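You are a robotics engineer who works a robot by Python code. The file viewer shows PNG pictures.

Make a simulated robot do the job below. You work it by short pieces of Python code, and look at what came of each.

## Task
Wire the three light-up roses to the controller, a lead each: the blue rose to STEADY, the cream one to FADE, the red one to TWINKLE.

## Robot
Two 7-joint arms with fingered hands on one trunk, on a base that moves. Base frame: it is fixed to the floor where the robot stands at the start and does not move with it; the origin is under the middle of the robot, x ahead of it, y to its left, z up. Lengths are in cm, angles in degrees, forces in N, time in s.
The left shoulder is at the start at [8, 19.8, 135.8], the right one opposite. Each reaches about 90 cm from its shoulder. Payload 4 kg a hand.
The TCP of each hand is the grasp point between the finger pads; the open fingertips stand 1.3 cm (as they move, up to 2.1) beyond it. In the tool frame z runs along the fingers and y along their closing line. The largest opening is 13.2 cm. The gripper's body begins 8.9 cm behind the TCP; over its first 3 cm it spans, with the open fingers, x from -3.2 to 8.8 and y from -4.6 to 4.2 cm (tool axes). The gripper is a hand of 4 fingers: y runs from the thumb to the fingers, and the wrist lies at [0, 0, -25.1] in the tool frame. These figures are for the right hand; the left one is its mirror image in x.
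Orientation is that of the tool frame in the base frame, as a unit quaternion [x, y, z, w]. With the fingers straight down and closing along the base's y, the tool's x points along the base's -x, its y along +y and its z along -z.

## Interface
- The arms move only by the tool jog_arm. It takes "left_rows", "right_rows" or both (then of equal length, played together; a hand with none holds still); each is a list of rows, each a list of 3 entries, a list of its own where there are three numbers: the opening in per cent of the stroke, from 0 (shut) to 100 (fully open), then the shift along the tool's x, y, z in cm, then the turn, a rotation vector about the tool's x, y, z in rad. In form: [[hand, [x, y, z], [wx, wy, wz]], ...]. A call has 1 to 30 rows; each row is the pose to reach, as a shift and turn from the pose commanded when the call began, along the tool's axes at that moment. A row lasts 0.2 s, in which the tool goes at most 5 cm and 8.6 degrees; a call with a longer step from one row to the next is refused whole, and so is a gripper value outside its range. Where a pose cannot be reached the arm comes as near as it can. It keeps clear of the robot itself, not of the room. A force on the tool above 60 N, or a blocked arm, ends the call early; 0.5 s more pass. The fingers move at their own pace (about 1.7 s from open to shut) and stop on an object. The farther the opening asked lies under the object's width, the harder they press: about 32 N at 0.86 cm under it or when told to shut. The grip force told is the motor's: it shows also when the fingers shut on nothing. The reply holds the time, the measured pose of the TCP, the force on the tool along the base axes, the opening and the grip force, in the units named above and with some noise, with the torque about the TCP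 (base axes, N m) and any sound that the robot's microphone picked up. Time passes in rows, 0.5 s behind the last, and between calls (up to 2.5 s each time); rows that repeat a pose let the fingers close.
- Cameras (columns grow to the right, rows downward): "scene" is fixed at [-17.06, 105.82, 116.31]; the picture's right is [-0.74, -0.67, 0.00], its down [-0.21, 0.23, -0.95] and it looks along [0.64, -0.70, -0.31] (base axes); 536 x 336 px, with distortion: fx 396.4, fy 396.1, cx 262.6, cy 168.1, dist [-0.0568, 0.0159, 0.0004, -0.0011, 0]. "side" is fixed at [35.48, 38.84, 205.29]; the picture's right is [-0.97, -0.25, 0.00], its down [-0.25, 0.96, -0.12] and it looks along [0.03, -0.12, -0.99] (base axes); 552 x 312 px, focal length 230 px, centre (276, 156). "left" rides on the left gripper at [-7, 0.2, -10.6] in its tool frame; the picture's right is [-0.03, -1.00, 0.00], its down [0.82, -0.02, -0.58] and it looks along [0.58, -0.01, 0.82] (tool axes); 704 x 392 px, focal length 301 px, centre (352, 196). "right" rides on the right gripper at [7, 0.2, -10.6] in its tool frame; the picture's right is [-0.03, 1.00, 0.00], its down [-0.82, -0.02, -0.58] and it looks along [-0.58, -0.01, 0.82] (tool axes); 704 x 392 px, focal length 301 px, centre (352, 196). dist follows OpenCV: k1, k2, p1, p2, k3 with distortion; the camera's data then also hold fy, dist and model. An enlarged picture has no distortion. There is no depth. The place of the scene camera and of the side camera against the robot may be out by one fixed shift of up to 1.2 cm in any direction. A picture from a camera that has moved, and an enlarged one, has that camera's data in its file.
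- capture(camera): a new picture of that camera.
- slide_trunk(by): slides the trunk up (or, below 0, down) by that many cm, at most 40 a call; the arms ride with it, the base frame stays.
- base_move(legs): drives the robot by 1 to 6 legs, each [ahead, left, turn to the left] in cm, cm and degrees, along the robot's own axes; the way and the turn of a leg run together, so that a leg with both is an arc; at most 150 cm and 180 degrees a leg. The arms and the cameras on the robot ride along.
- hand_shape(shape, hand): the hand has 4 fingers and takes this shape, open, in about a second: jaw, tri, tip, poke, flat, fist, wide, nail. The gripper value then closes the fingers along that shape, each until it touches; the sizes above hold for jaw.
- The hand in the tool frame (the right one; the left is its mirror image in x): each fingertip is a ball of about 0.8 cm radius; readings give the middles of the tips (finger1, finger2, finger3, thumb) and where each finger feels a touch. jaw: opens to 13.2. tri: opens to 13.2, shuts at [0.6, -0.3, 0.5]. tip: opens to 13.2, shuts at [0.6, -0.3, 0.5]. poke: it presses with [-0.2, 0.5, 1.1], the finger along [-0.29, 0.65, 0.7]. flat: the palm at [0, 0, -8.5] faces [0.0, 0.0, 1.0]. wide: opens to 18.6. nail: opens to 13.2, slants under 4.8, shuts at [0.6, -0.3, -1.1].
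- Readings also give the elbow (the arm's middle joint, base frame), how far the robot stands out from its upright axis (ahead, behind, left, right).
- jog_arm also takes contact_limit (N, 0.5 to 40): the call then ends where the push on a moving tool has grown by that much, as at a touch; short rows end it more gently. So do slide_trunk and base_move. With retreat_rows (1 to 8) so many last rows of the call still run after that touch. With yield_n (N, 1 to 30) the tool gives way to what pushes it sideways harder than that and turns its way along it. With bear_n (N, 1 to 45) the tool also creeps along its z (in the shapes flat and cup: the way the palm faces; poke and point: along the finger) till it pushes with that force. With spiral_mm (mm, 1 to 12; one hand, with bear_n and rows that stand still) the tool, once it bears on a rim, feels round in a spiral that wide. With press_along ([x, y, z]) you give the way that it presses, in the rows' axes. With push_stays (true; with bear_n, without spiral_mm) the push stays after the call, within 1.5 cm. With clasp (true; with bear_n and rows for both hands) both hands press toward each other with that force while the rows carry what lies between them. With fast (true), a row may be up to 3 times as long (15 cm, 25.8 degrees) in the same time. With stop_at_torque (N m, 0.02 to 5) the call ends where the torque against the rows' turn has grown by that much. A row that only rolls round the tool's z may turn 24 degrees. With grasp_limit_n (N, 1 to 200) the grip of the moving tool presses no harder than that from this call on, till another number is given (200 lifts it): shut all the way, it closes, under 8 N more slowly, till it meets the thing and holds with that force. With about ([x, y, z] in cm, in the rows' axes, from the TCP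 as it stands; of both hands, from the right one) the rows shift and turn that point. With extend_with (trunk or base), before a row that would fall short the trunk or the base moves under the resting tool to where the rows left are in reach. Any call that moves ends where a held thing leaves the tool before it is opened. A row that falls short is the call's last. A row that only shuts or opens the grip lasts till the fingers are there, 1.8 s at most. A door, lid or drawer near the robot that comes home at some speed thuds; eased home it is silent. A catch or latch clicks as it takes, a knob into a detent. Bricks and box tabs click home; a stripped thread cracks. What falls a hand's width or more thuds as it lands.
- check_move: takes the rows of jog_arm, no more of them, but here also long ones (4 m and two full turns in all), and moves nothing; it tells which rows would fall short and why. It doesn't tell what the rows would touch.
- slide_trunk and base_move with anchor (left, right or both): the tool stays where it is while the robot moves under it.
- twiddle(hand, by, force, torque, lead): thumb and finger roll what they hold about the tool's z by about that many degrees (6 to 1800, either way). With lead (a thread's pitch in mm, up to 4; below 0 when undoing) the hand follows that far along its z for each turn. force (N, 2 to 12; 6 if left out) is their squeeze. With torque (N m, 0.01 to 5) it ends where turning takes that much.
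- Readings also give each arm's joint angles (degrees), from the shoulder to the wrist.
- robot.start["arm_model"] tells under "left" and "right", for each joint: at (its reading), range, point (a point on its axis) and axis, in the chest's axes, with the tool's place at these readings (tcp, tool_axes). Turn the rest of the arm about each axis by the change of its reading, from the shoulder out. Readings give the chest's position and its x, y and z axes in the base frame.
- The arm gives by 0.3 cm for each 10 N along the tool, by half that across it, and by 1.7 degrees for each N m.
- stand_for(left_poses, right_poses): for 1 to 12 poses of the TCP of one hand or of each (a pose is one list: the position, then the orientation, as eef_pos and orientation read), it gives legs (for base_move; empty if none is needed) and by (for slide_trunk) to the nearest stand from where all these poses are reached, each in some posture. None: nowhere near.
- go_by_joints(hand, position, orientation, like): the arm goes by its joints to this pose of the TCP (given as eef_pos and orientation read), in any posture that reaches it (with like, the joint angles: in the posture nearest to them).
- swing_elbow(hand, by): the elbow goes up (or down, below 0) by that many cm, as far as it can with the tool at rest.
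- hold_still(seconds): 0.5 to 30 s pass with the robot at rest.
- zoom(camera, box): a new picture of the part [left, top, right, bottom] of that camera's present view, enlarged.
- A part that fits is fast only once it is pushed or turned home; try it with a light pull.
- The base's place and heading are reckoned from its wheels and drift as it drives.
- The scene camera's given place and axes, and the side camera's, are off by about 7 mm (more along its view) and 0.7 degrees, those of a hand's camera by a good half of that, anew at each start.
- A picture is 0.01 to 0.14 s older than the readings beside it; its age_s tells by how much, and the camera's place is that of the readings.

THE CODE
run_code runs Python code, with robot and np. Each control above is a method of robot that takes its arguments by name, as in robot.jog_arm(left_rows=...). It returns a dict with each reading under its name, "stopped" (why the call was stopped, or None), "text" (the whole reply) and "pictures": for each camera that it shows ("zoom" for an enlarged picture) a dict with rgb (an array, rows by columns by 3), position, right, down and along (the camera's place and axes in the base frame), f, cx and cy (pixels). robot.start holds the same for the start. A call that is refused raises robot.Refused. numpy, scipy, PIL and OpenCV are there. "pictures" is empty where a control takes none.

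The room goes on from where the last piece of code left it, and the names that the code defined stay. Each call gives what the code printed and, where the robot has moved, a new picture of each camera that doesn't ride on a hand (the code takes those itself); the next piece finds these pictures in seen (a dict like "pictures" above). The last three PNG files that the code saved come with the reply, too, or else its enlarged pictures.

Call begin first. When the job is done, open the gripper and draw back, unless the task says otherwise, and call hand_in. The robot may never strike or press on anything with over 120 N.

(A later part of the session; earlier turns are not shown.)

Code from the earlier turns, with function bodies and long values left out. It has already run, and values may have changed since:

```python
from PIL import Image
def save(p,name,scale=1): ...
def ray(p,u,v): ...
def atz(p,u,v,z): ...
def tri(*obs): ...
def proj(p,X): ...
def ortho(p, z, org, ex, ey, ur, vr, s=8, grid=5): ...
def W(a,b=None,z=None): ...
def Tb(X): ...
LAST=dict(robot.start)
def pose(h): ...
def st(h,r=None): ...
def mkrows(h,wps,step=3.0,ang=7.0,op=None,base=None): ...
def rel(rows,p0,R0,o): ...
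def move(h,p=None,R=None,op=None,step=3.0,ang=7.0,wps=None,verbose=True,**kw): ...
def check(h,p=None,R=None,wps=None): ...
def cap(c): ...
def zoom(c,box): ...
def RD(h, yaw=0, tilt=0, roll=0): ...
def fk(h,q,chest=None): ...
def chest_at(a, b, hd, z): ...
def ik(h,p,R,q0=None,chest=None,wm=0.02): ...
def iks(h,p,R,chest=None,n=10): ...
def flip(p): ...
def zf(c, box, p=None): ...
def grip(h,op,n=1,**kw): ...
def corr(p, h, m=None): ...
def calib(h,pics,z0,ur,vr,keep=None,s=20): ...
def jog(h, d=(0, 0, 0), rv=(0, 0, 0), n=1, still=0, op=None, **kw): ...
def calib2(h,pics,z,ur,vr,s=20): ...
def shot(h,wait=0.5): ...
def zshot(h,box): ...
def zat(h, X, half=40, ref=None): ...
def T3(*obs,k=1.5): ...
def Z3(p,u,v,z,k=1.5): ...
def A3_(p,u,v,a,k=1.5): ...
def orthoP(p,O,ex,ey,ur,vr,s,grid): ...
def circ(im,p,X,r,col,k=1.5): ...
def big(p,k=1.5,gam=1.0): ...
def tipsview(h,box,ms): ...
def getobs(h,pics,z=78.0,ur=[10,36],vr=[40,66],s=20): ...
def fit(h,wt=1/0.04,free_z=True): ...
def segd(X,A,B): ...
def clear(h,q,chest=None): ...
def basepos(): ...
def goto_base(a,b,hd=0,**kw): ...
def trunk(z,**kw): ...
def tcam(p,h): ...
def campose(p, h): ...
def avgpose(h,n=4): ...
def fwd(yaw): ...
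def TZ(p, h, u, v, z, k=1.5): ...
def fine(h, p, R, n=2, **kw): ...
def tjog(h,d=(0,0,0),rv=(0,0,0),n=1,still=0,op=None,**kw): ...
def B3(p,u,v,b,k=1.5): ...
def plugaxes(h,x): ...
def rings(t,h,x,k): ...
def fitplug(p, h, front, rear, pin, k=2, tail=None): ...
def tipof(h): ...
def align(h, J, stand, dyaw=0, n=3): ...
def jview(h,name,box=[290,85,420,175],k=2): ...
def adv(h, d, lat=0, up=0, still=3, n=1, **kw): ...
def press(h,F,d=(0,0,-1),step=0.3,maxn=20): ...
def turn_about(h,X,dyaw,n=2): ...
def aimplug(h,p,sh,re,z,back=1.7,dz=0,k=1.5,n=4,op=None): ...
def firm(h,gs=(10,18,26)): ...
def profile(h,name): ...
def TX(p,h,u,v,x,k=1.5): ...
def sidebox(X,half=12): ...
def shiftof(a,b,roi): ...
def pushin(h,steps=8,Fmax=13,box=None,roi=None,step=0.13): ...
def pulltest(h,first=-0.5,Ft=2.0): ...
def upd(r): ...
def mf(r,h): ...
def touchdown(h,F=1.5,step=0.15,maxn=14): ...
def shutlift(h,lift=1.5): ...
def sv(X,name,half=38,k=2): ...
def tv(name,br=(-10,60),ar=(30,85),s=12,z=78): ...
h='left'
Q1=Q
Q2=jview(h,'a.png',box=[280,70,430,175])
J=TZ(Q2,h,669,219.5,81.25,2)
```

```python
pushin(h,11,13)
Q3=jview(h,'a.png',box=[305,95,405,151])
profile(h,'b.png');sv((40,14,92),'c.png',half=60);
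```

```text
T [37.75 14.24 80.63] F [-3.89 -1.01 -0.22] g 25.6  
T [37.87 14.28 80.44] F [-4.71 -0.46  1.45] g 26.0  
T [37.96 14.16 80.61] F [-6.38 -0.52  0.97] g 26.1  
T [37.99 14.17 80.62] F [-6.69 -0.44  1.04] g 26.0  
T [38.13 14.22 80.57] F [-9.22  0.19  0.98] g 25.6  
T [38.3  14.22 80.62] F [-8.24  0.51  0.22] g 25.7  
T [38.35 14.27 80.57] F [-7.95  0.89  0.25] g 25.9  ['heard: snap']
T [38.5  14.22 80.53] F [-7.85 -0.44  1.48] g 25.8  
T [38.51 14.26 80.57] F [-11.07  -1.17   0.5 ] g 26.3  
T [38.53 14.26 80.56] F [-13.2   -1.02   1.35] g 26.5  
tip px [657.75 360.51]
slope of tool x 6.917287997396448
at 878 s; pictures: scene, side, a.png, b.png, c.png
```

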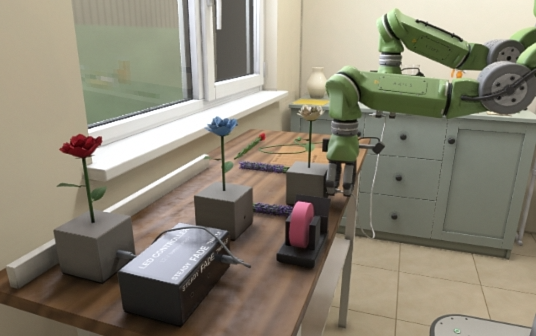

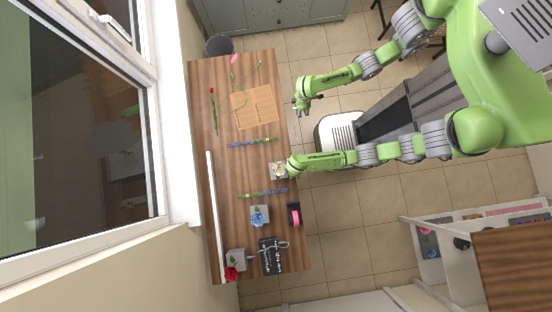

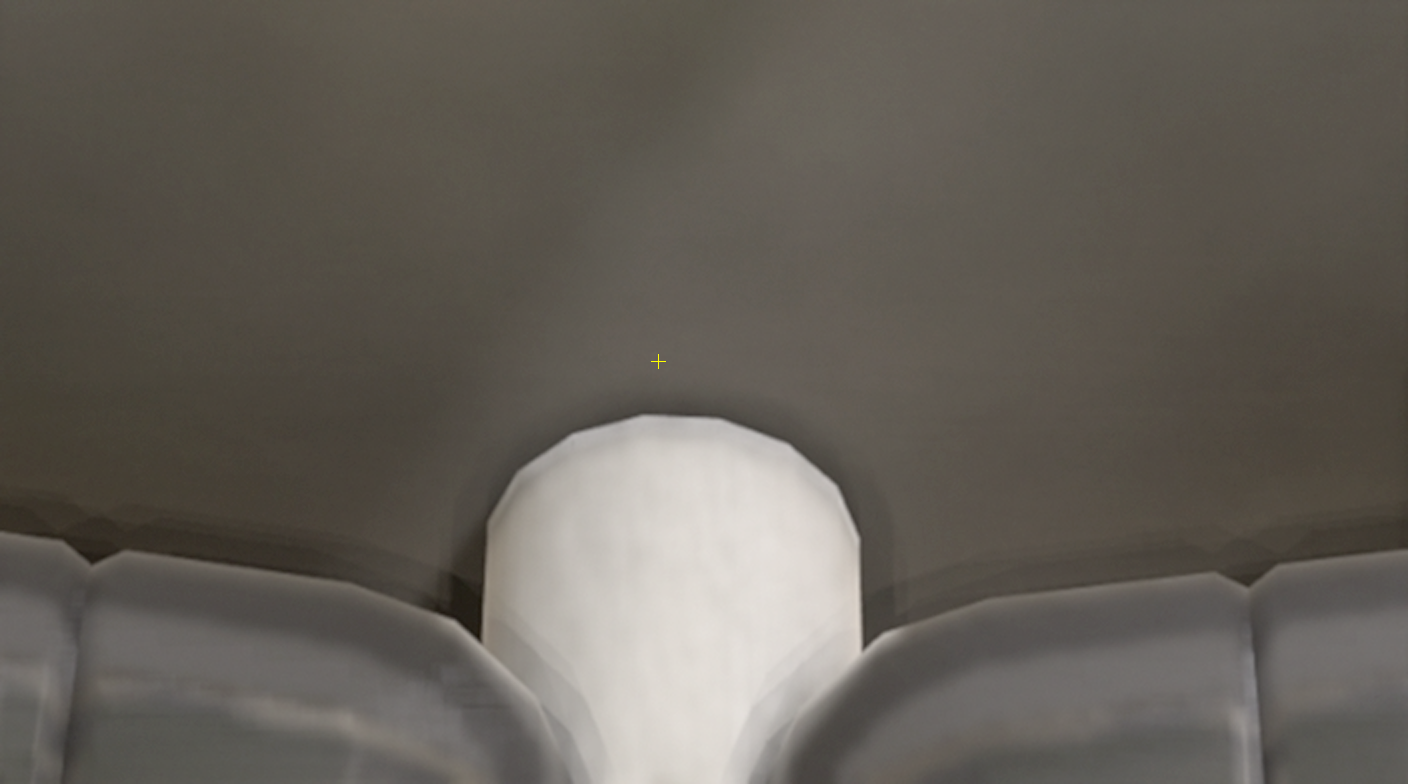

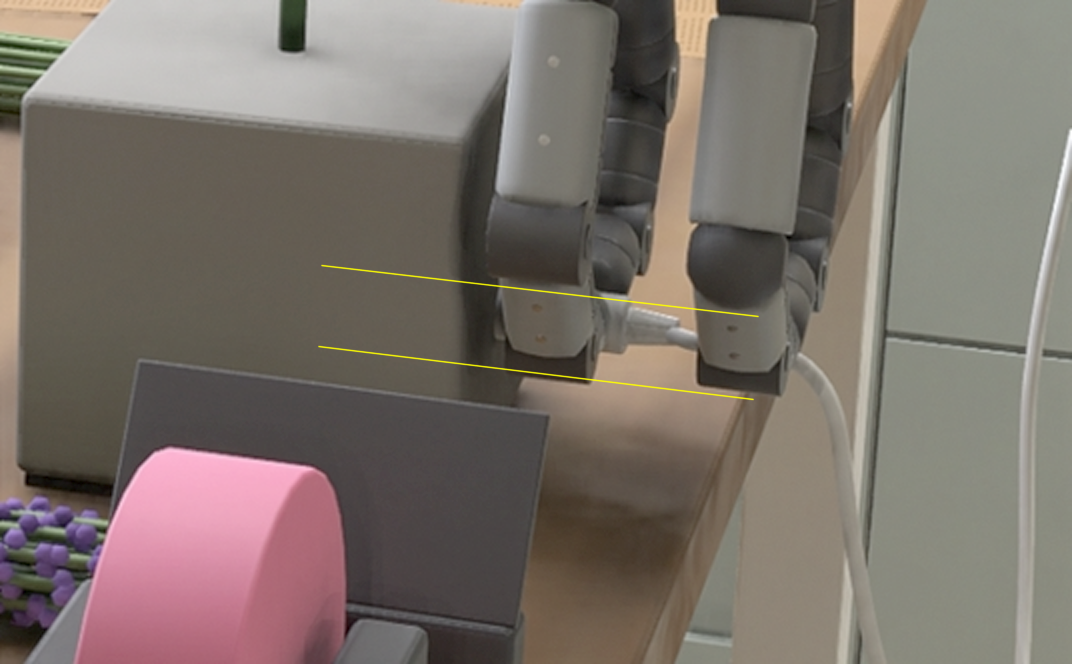

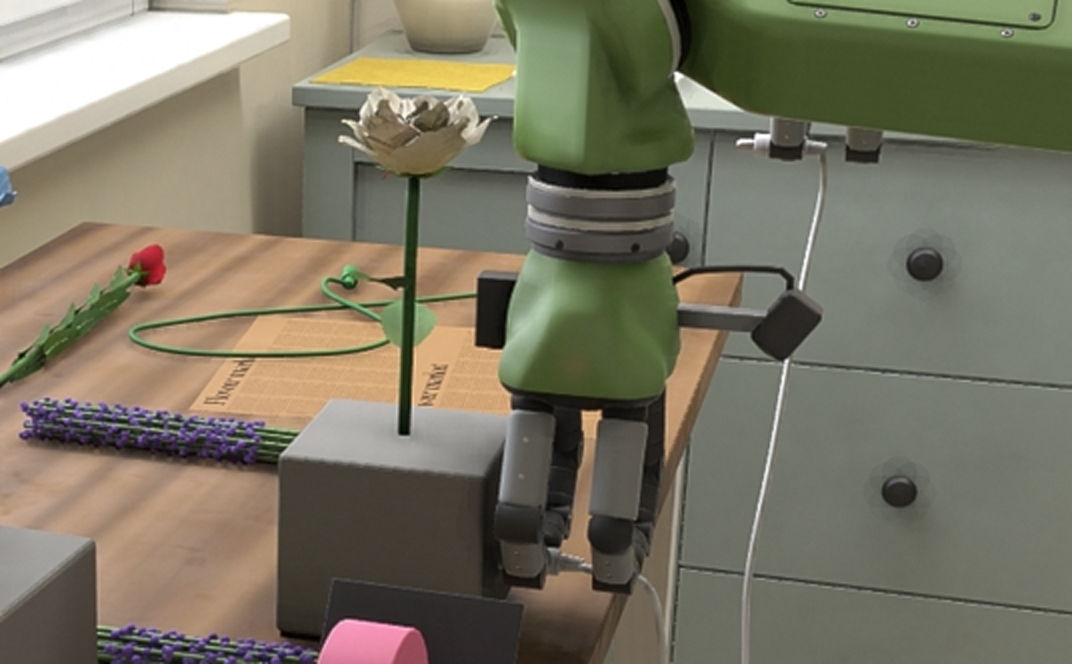

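```python
pulltest(h)
grip(h,25,n=4)
r=jog(h,(-0.8,0,2.5),n=4,contact_limit=4);print(r['stopped'])
r=jog(h,(-6,0,3),n=4,contact_limit=4);print(r['stopped'])
P=shot(h);Image.fromarray(big(P)).save('c.png')
sv((40,14,82),'b.png',half=25);
```

```text
T [38.55 14.31 80.61] F [-4.2   0.7  -0.31] g 25.8  
T [38.54 14.3  80.62] F [-0.8   0.37 -0.67] g 25.7  
T [38.52 14.29 80.63] F [ 1.72  0.86 -1.12] g 25.6  
T [38.5  14.28 80.66] F [ 5.    0.37 -1.7 ] g 26.1  
T [38.5  14.29 80.66] F [ 3.97 -0.17 -1.89] g 25.1  
T [38.5  14.29 80.65] F [ 1.1   0.03 -1.02] g 25.6  
T [38.51 14.3  80.64] F [-2.01 -0.16 -0.51] g 25.9  
None
None
at 891 s; pictures: scene, side, c.png, b.png
```

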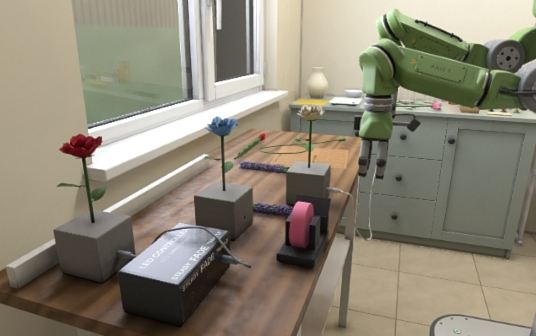

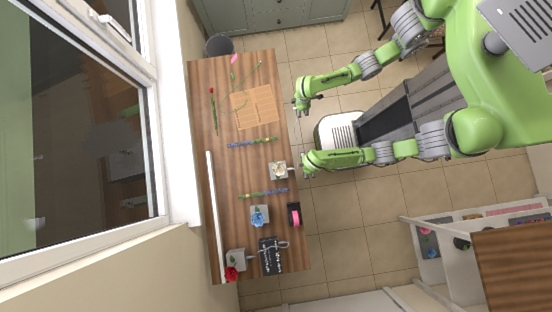

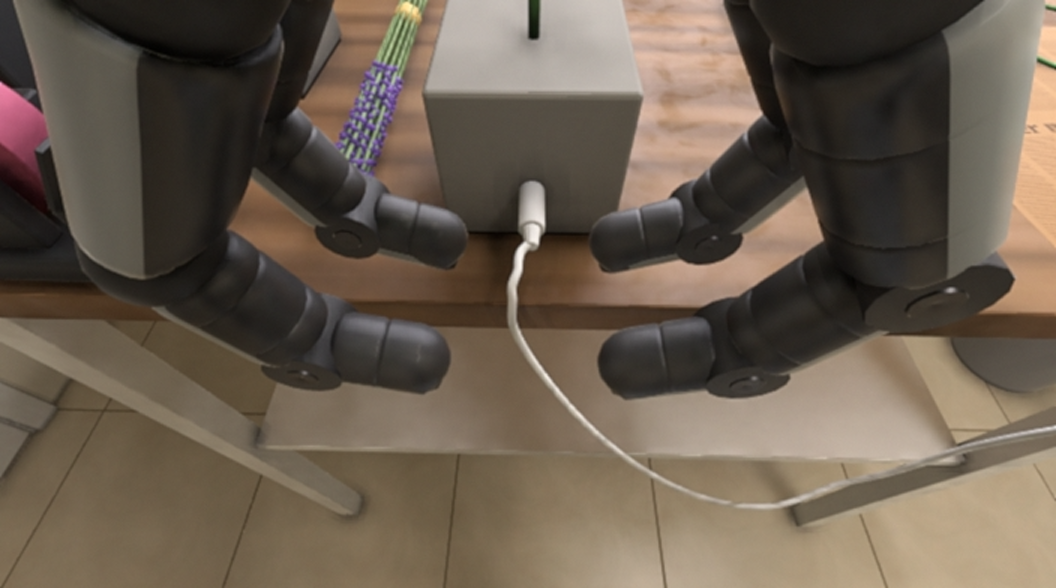

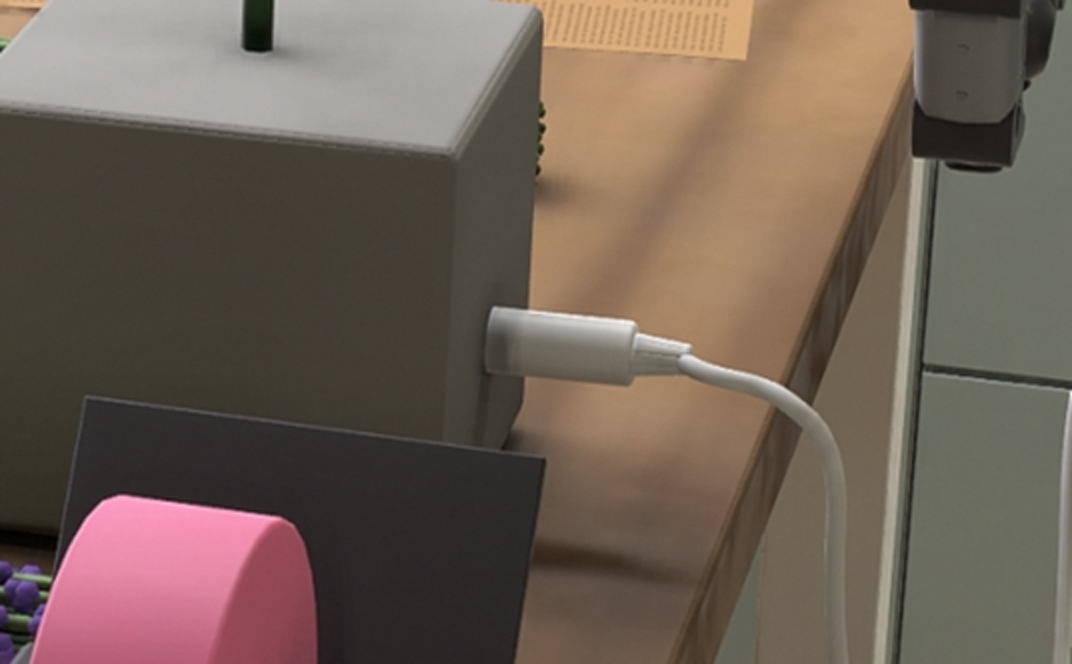

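```python
b0=basepos()[1]
wl=[(W(28,b0+22,98),RD('left',0,5)),(W(33,b0+38,106),RD('left',10,35))]
print(check('left',wps=wl))
move('left',wps=wl,step=3)
upd(robot.hand_shape(shape='jaw',hand='left'));grip('left',2,n=2)
goto_base(-13,47)
st('left');st('right')
wr=[(W(31,57,92),RD('right'))]
print(check('right',wps=wr))
```

```text
every row is in reach
left fingertips at the last pose, as now bent (base frame): [[16.4, 41.4, 105.9], [18.9, 43.0, 107.9], [16.1, 47.2, 108.0], [13.7, 45.6, 105.8]]
STOPPED stopped in row 7 (left hand): the arm was blocked (arm near the robot's body); the commanded pose is now the measured one
left T [28.36 18.2  97.32] x [ 1.   -0.01  0.09] z [ 0.09  0.   -1.  ] F [-0.42  0.29  0.4 ] w 3.35 g 0.1 stop stopped in row 7 (left hand): the arm was blocked (arm near the robot's body); the commanded pose is now the measured one t 893.2
base [-13.16  45.54   0.2 ] None
left T [28.02 68.08 97.39] x [1.   0.   0.09] z [ 0.09  0.   -1.  ] F [-1.01 -0.33 -0.1 ] w 0.37 g 0.1 stop None t 902.3
right T [30.81 36.01 94.2 ] x [-1. -0.  0.] z [-0.  0. -1.] F [ 0.18 -0.08  0.5 ] w 0.0 g 25.8 stop None t 902.3
every row is in reach
right fingertips at the last pose, as now bent (base frame): [[4.3, 64.2, 93.2], [7.4, 66.1, 93.2], [8.2, 64.1, 93.2], [4.6, 63.4, 93.2]]
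at 902 s; pictures: scene, side
```

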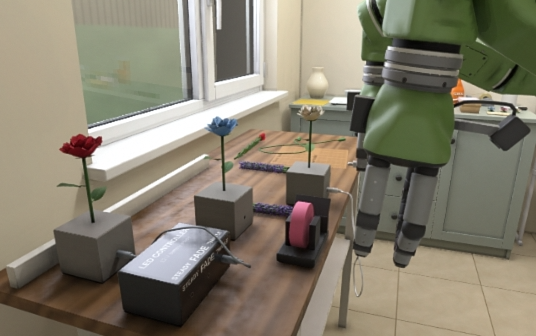

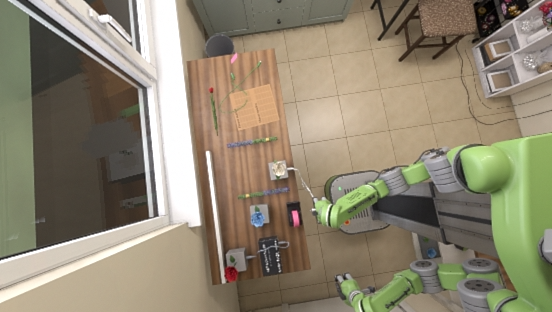

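```python
print(LAST['left_joint angles'],LAST['right_joint angles'],LAST['chest position'])
wl=[(W(36,76,99),RD('left',0,25)),(W(38,86,104),RD('left',0,35))]
print(check('left',wps=wl))
r=move('left',wps=wl,step=2,ang=5)
if not r['stopped']:
    move('right',W(33,56,91),RD('right'),step=2)
    print(LAST['left_joint angles'],LAST['right_joint angles'],LAST['chest position'])
```

```text
[4.6, -42.3, 83.2, 78.9, 63.7, -152.0, -30.9] [-15.4, -28.4, 81.3, 59.2, 59.2, -146.5, -15.9] [-29.98, 37.18, 133.27]
every row is in reach
left fingertips at the last pose, as now bent (base frame): [[0.3, 92.5, 102.6], [3.1, 93.7, 104.7], [2.4, 95.3, 104.7], [-0.4, 94.3, 102.6]]
left T [ 37.88  85.79 103.92] x [ 0.82 -0.    0.57] z [ 0.57  0.   -0.82] F [ 0.08  0.18 -0.3 ] w 0.37 g 0.0 stop None t 905.6
right T [32.97 56.03 90.86] x [-1. -0.  0.] z [-0.  0. -1.] F [ 0.14 -0.17 -0.7 ] w 0.0 g 25.7 stop None t 908.4
[35.8, -18.3, 64.6, 83.6, 63.0, -124.0, -74.1] [-38.5, 4.3, 61.4, 37.6, 46.9, -129.8, -5.0] [-29.7, 36.88, 132.91]
at 908 s; pictures: scene, side
```

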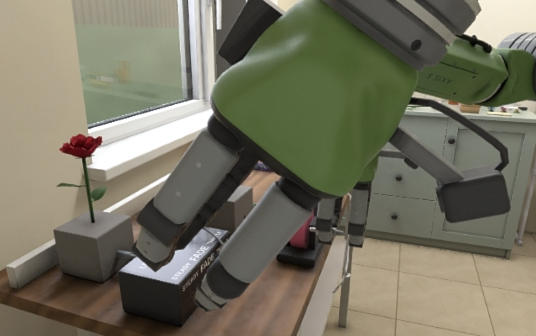

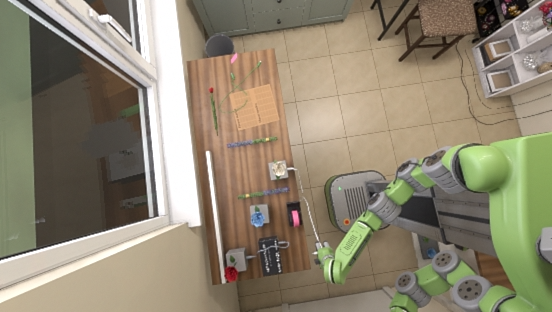

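```python
goto_base(-5,47)
goto_base(4.8,48,anchor='right')
trunk(136,anchor='right')
st('left');st('right')
wl=[(W(56,82,97),RD('left',45,0)),(W(57,72,95),RD('left',90,-40))]
print(check('left',wps=wl))
P=shot('right');Image.fromarray(big(P)).save('c.png')
```

```text
base [-5.17 46.68  0.3 ] None
base [ 4.94 48.09 -0.3 ] None
chest 135.74 None
left T [ 55.98  88.71 107.2 ] x [ 0.82 -0.01  0.57] z [ 0.57 -0.   -0.82] F [ 0.58  0.08 -0.1 ] w 0.37 g 0.1 stop None t 916.2
right T [41.13 57.58 90.81] x [-1. -0.  0.] z [-0.  0. -1.] F [ 0.24 -0.21 -0.3 ] w 0.0 g 26.2 stop None t 916.2
every row is in reach
left fingertips at the last pose, as now bent (base frame): [[25.6, 87.3, 95.7], [24.5, 89.8, 93.4], [22.9, 89.1, 93.4], [23.9, 86.6, 95.7]]
at 917 s; pictures: scene, side, c.png
```

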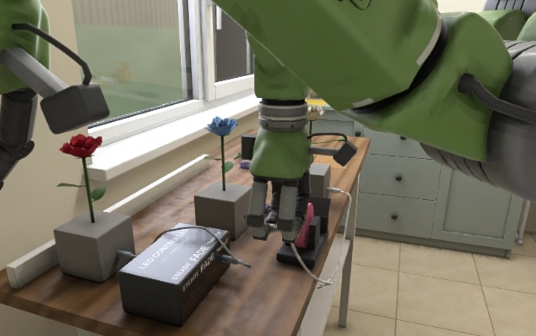

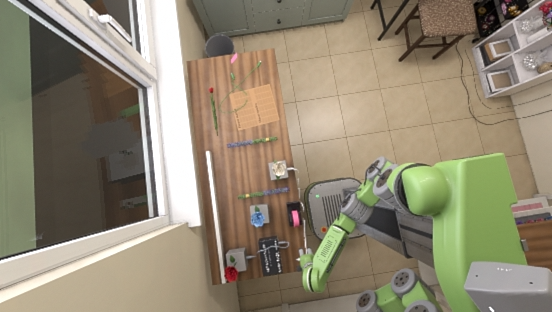

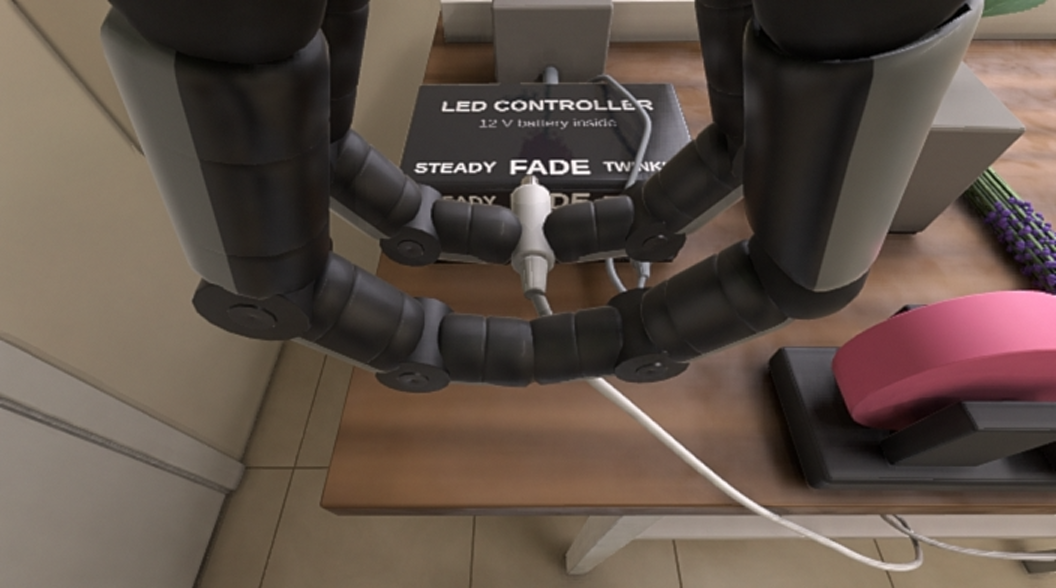

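```python
h='right'
move(h,W(41,56.5,81.0),RD(h),step=1.5)
move('left',wps=wl,step=2.5,ang=6)
P=shot(h);Image.fromarray(big(P)).save('c.png')
Q1=zshot(h,[230,20,480,160]);Image.fromarray(big(Q1,1.5,0.6)).save('b.png')
PL=shot('left');Image.fromarray(big(PL)).save('a.png')
```

```text
right T [41.16 56.41 81.12] x [-1.  0. -0.] z [ 0.  0. -1.] F [-0.01  0.22  0.1 ] w 0.0 g 26.4 stop None t 919.2
left T [57.03 71.81 94.82] x [-0.01  0.77 -0.64] z [-0.   -0.64 -0.77] F [ 0.53 -0.55  0.1 ] w 0.37 g 0.0 stop None t 923.8
at 925 s; pictures: scene, side, c.png, b.png, a.png
```

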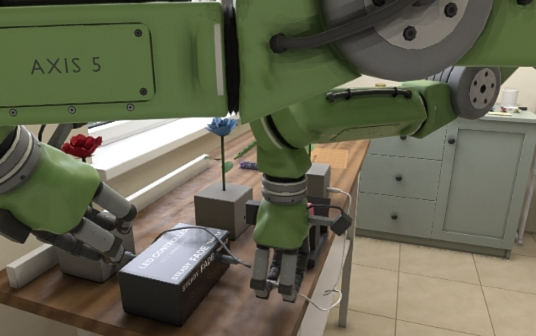

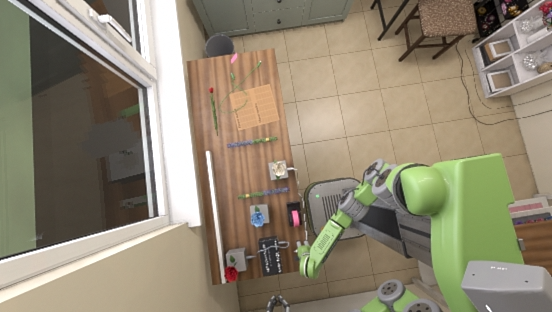

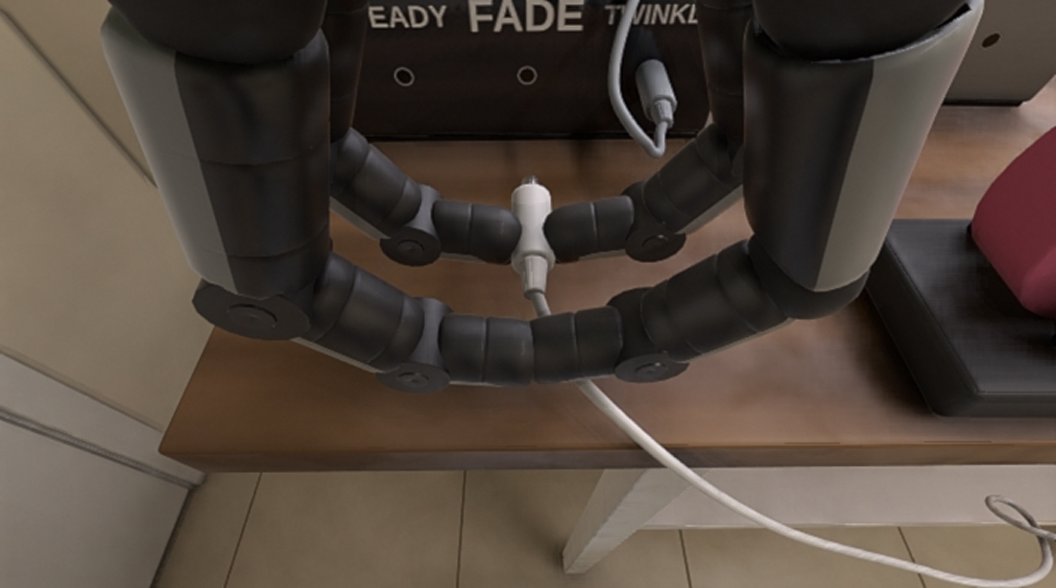

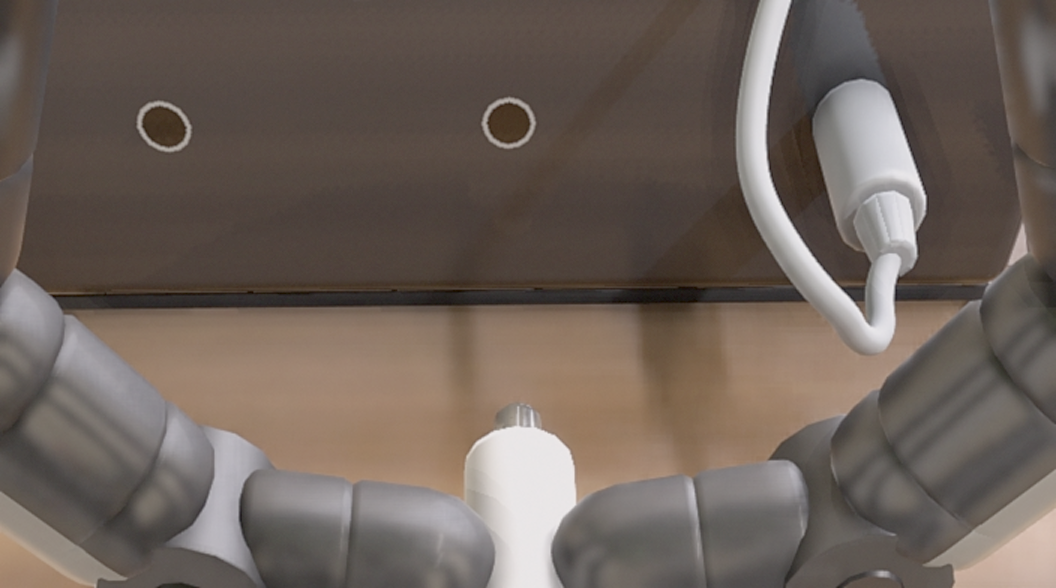

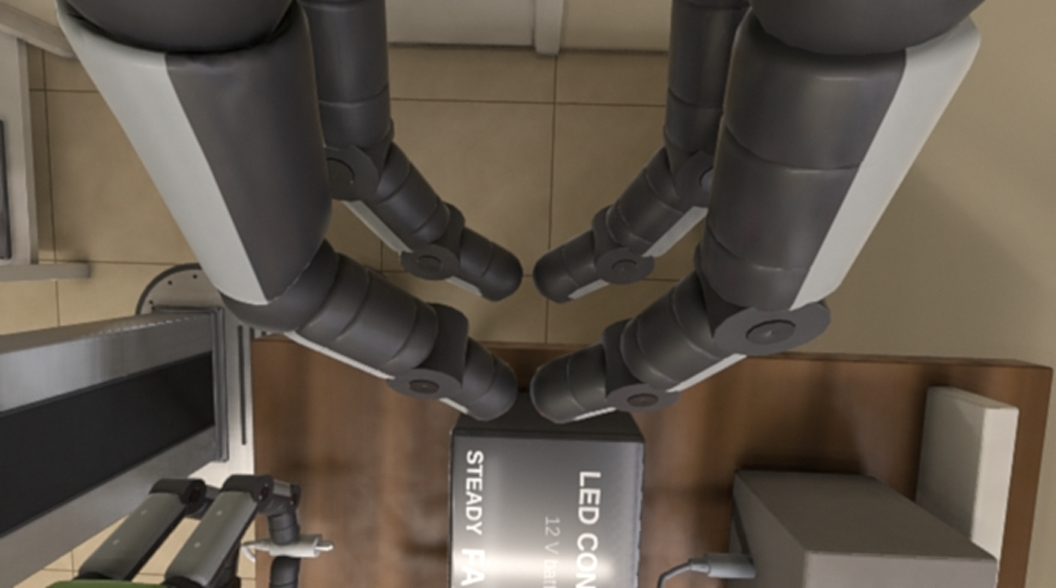

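```python
J=TZ(Q1,h,509,123,81.2);A=TZ(Q1,h,100,309,78);B=TZ(Q1,h,950,299,78);print(J,A,B,np.degrees(np.arctan2(*(B-A)[[0,1]])))
Jt=Z3(Q1,509,123,81.2);print(Jt,Z3(Q1,164,126,81.2),Z3(Q1,100,309,78),Z3(Q1,950,299,78))
tg=W(Jt[0]+6.5,Jt[1]-1,89)
print(check('left',tg,RD('left',90,-40)))
q,e,m=ik('left',tg,RD('left',90,-40));print(clear('left',q))
```

```text
[-12.01  -0.08  -0.02] [-12.04   7.     3.18] [-11.91  -7.67   3.18] 179.48196324518986
[53.21 56.27 81.2 ] [53.31 61.52 81.2 ] [53.29 63.35 78.  ] [53.08 48.68 78.  ]
every row is in reach
left fingertips at the last pose, as now bent (base frame): [[34.6, 73.2, 89.9], [33.5, 75.7, 87.6], [31.9, 75.0, 87.6], [32.9, 72.4, 89.9]]
{'cream': np.float64(36.9), 'blue': np.float64(15.0), 'red': np.float64(6.5)}
at 925 s; pictures: scene, side
```

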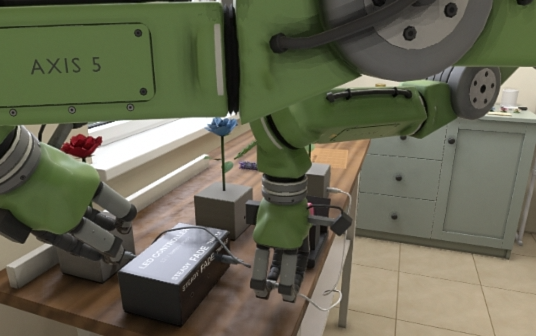

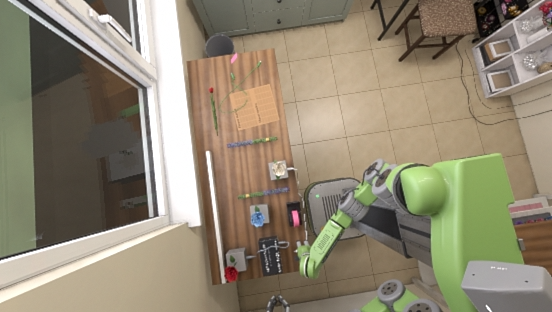

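```python
move('left',W(Jt[0]+6.5,Jt[1]+4,92),RD('left',90,-40),step=2)
move('left',W(Jt[0]+6.5,Jt[1]-0.5,88.6),RD('left',90,-40),step=1,contact_limit=5)
press('left',19)
PL=shot('left');Image.fromarray(big(PL)).save('a.png')
Q1=zshot(h,[230,20,480,160]);Image.fromarray(big(Q1,1.5,0.6)).save('b.png')
```

```text
left T [59.68 60.22 91.83] x [ 0.01  0.77 -0.64] z [ 0.   -0.64 -0.77] F [ 0.63 -0.81  0.1 ] w 0.37 g 0.1 stop None t 926.6
left T [59.8  55.94 88.81] x [ 0.    0.76 -0.65] z [-0.   -0.65 -0.76] F [ 0.24  0.55 -0.8 ] w 0.37 g 0.0 stop None t 929.3
  press [59.91 55.96 88.68] [-0.04 -0.2  -0.42] 
  press [59.7  55.83 88.25] [-0.03  0.22  0.4 ] 
  press [59.79 56.02 87.95] [ 0.23 -0.18 -0.15] 
  press [59.72 55.83 87.76] [ 0.01 -0.04 -0.02] 
  press [59.8  55.96 87.63] [-0.21 -0.78  2.4 ] 
  press [59.77 55.98 87.65] [-0.92 -0.28  8.93] 
  press [59.86 55.97 87.64] [-3.69  0.27 17.38] 
  press [59.91 55.8  87.47] [-4.09 -1.32 23.01]
at 937 s; pictures: scene, side, a.png, b.png
```

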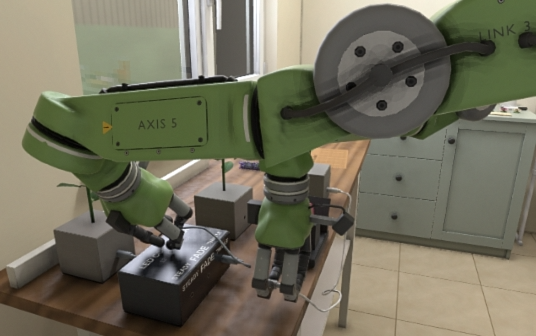

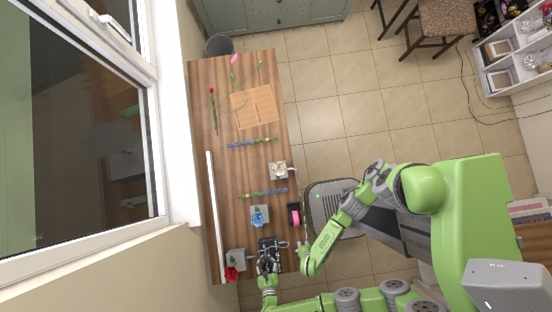

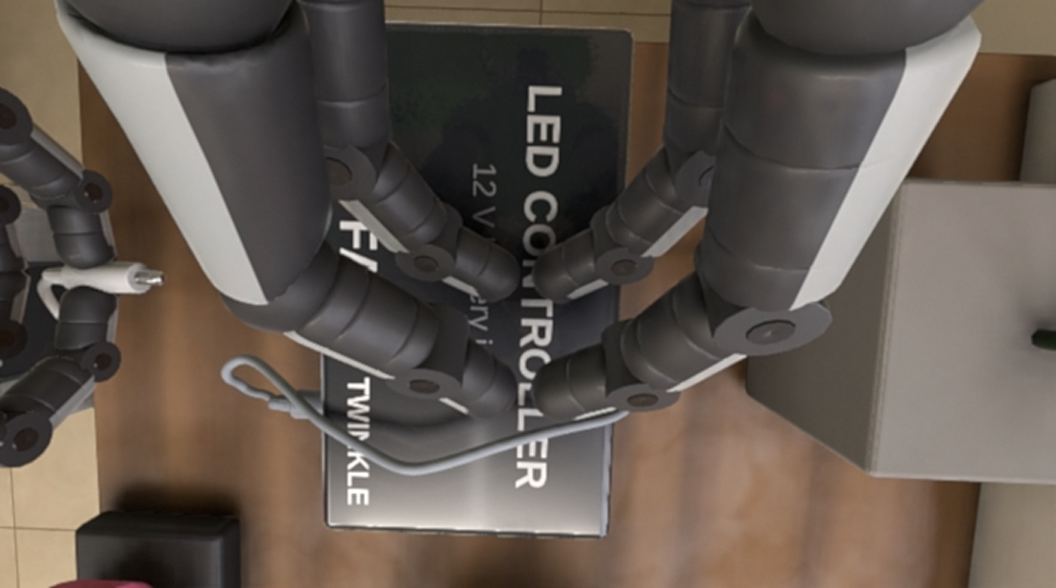

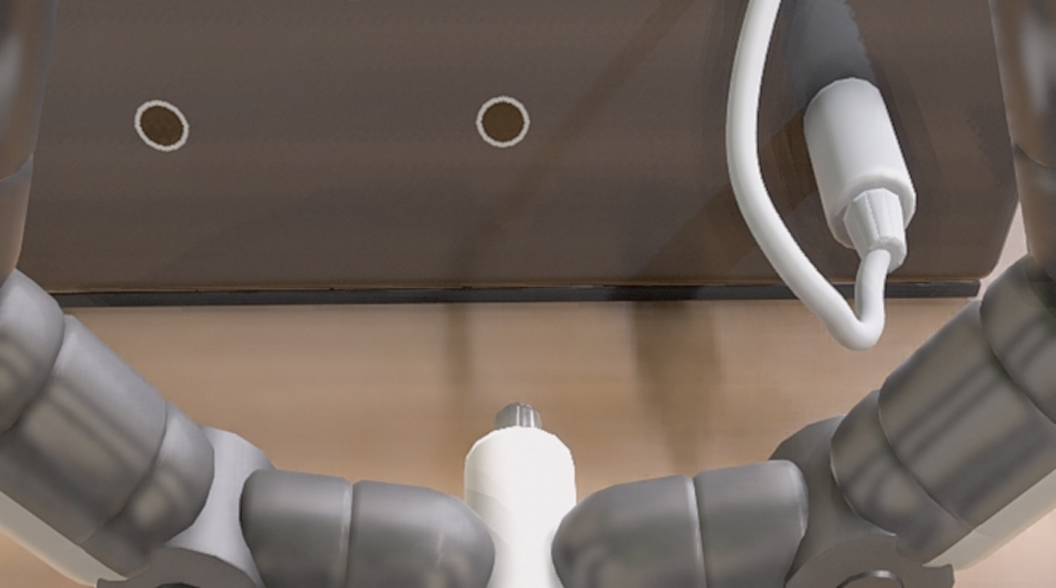

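```python
J=TZ(Q1,h,503,121,81.2);Jt=Z3(Q1,503,121,81.2);print(J,Jt)
r=move(h,W(44,Jt[1]+2.5,80.9),RD(h),step=0.8,contact_limit=4)
r=move(h,W(Jt[0]-4.63-1.5,Jt[1]+2.5,80.8),RD(h),step=0.5,contact_limit=4)
r=move(h,W(Jt[0]-4.63-1.5,Jt[1],80.65),RD(h),step=0.4,contact_limit=4)
P=shot(h);Image.fromarray(big(P)).save('c.png');print(mf(LAST,h))
Q2=jview(h,'a.png',box=[280,70,430,175])
PL=shot('left',0);Image.fromarray(big(PL)).save('b.png')
```

```text
[-12.27   0.01   0.09] [53.36 56.38 81.2 ]
right T [43.96 59.01 80.7 ] x [-1.   -0.01  0.  ] z [-0. -0. -1.] F [-0.45 -0.03 -0.6 ] w 0.0 g 25.7 stop None t 940.0
right T [47.38 58.77 80.8 ] x [-1.  0.  0.] z [-0. -0. -1.] F [-0.17 -0.14 -0.1 ] w 0.0 g 25.8 stop None t 941.9
right T [47.19 56.36 80.65] x [-1. -0. -0.] z [ 0. -0. -1.] F [-0.38  0.38  0.4 ] w 0.0 g 25.7 stop None t 943.6
[0.27 0.66 0.53]
tip px [681.01 365.66]
at 944 s; pictures: scene, side, c.png, a.png, b.png
```

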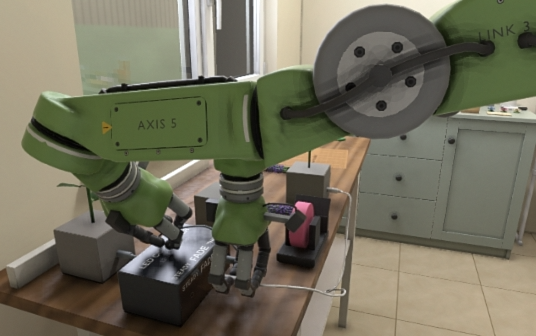

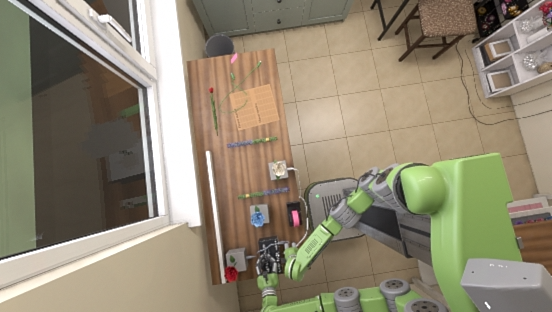

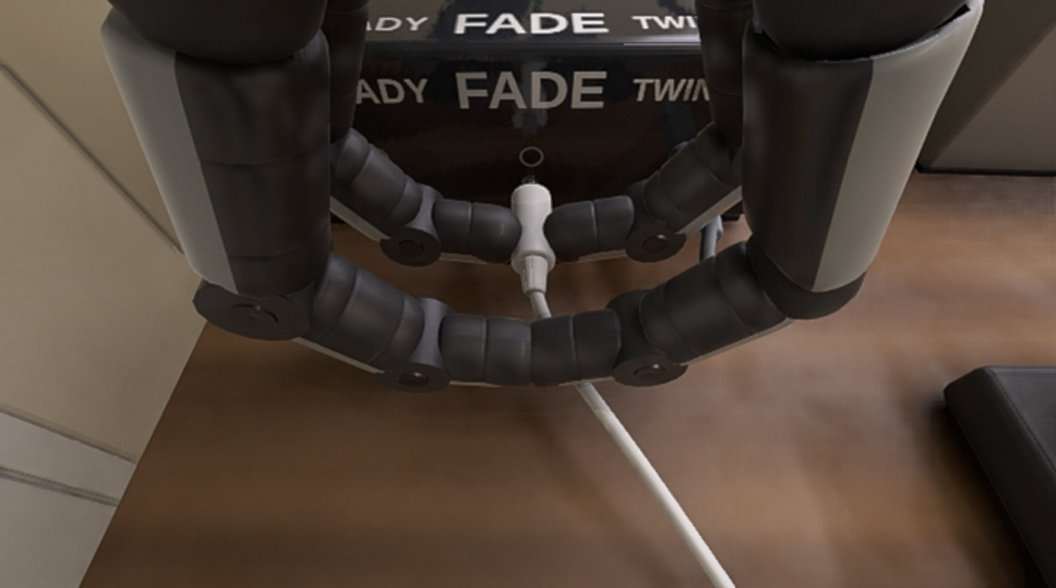

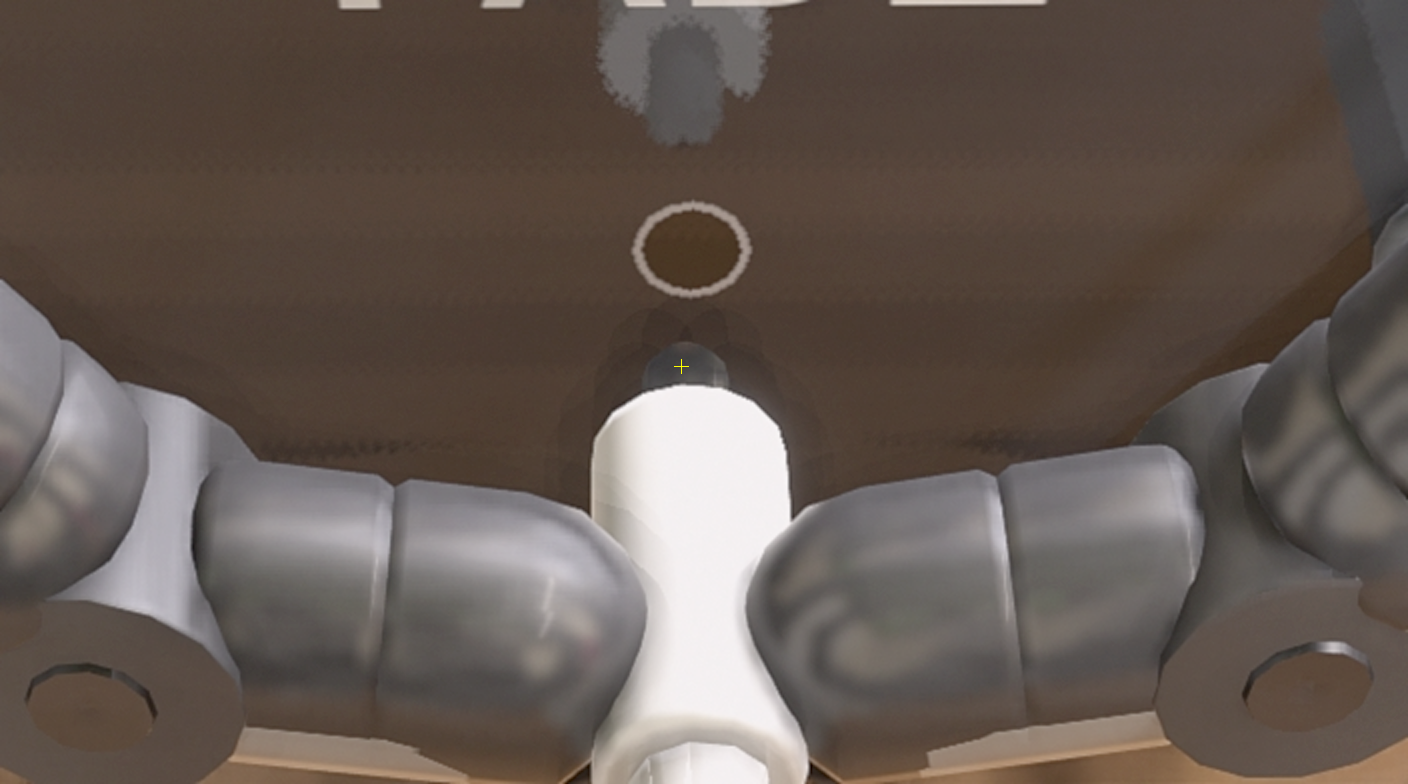

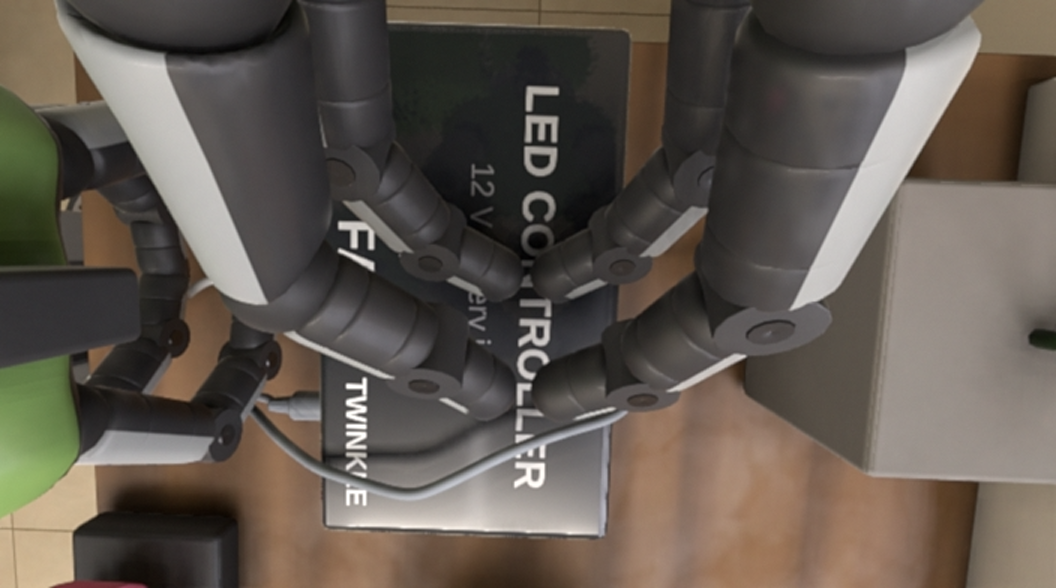

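```python
adv(h,1.0,-0.04,-0.05,n=3)
Q3=jview(h,'a.png',box=[305,95,405,151])
print(mf(LAST,'left'))
```

```text
T [48.19 56.45 80.57] F [0.05 0.09 0.06] g 26.2  
tip px [662.09 336.75]
[-3.16 -2.8  22.74]
at 946 s; pictures: scene, side, a.png
```

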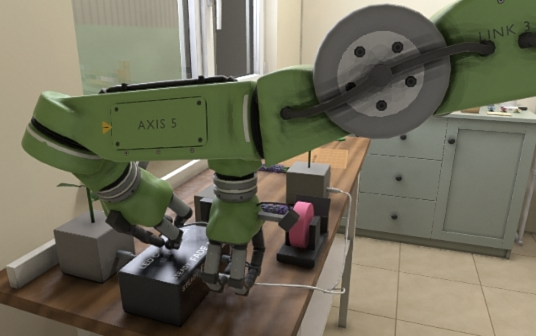

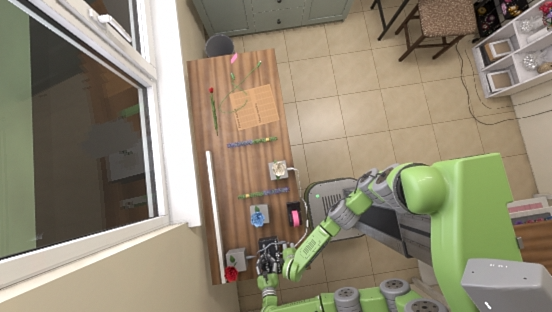

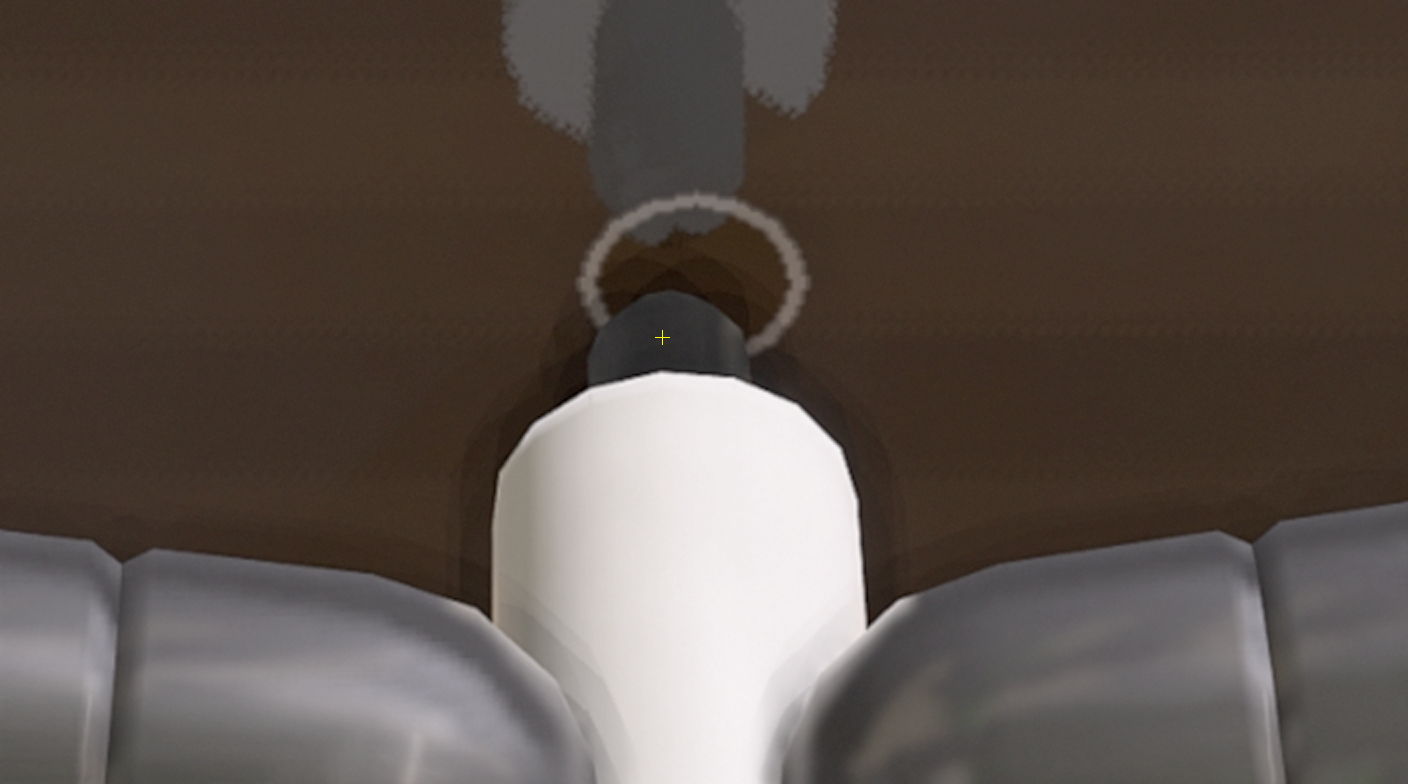

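```python
adv(h,0.2,-0.09,-0.06)
for i in range(6):
    F=adv(h,0.15)
    if F[0]<-2: break
Q3=jview(h,'a.png',box=[305,95,405,151])
```

```text
T [48.41 56.36 80.57] F [-0.07  0.48 -0.06] g 26.1  
T [48.52 56.4  80.5 ] F [-1.03  0.54 -0.41] g 26.3  
T [48.66 56.42 80.6 ] F [-2.7   0.71 -0.58] g 25.8  
tip px [662.09 336.75]
at 948 s; pictures: scene, side, a.png
```

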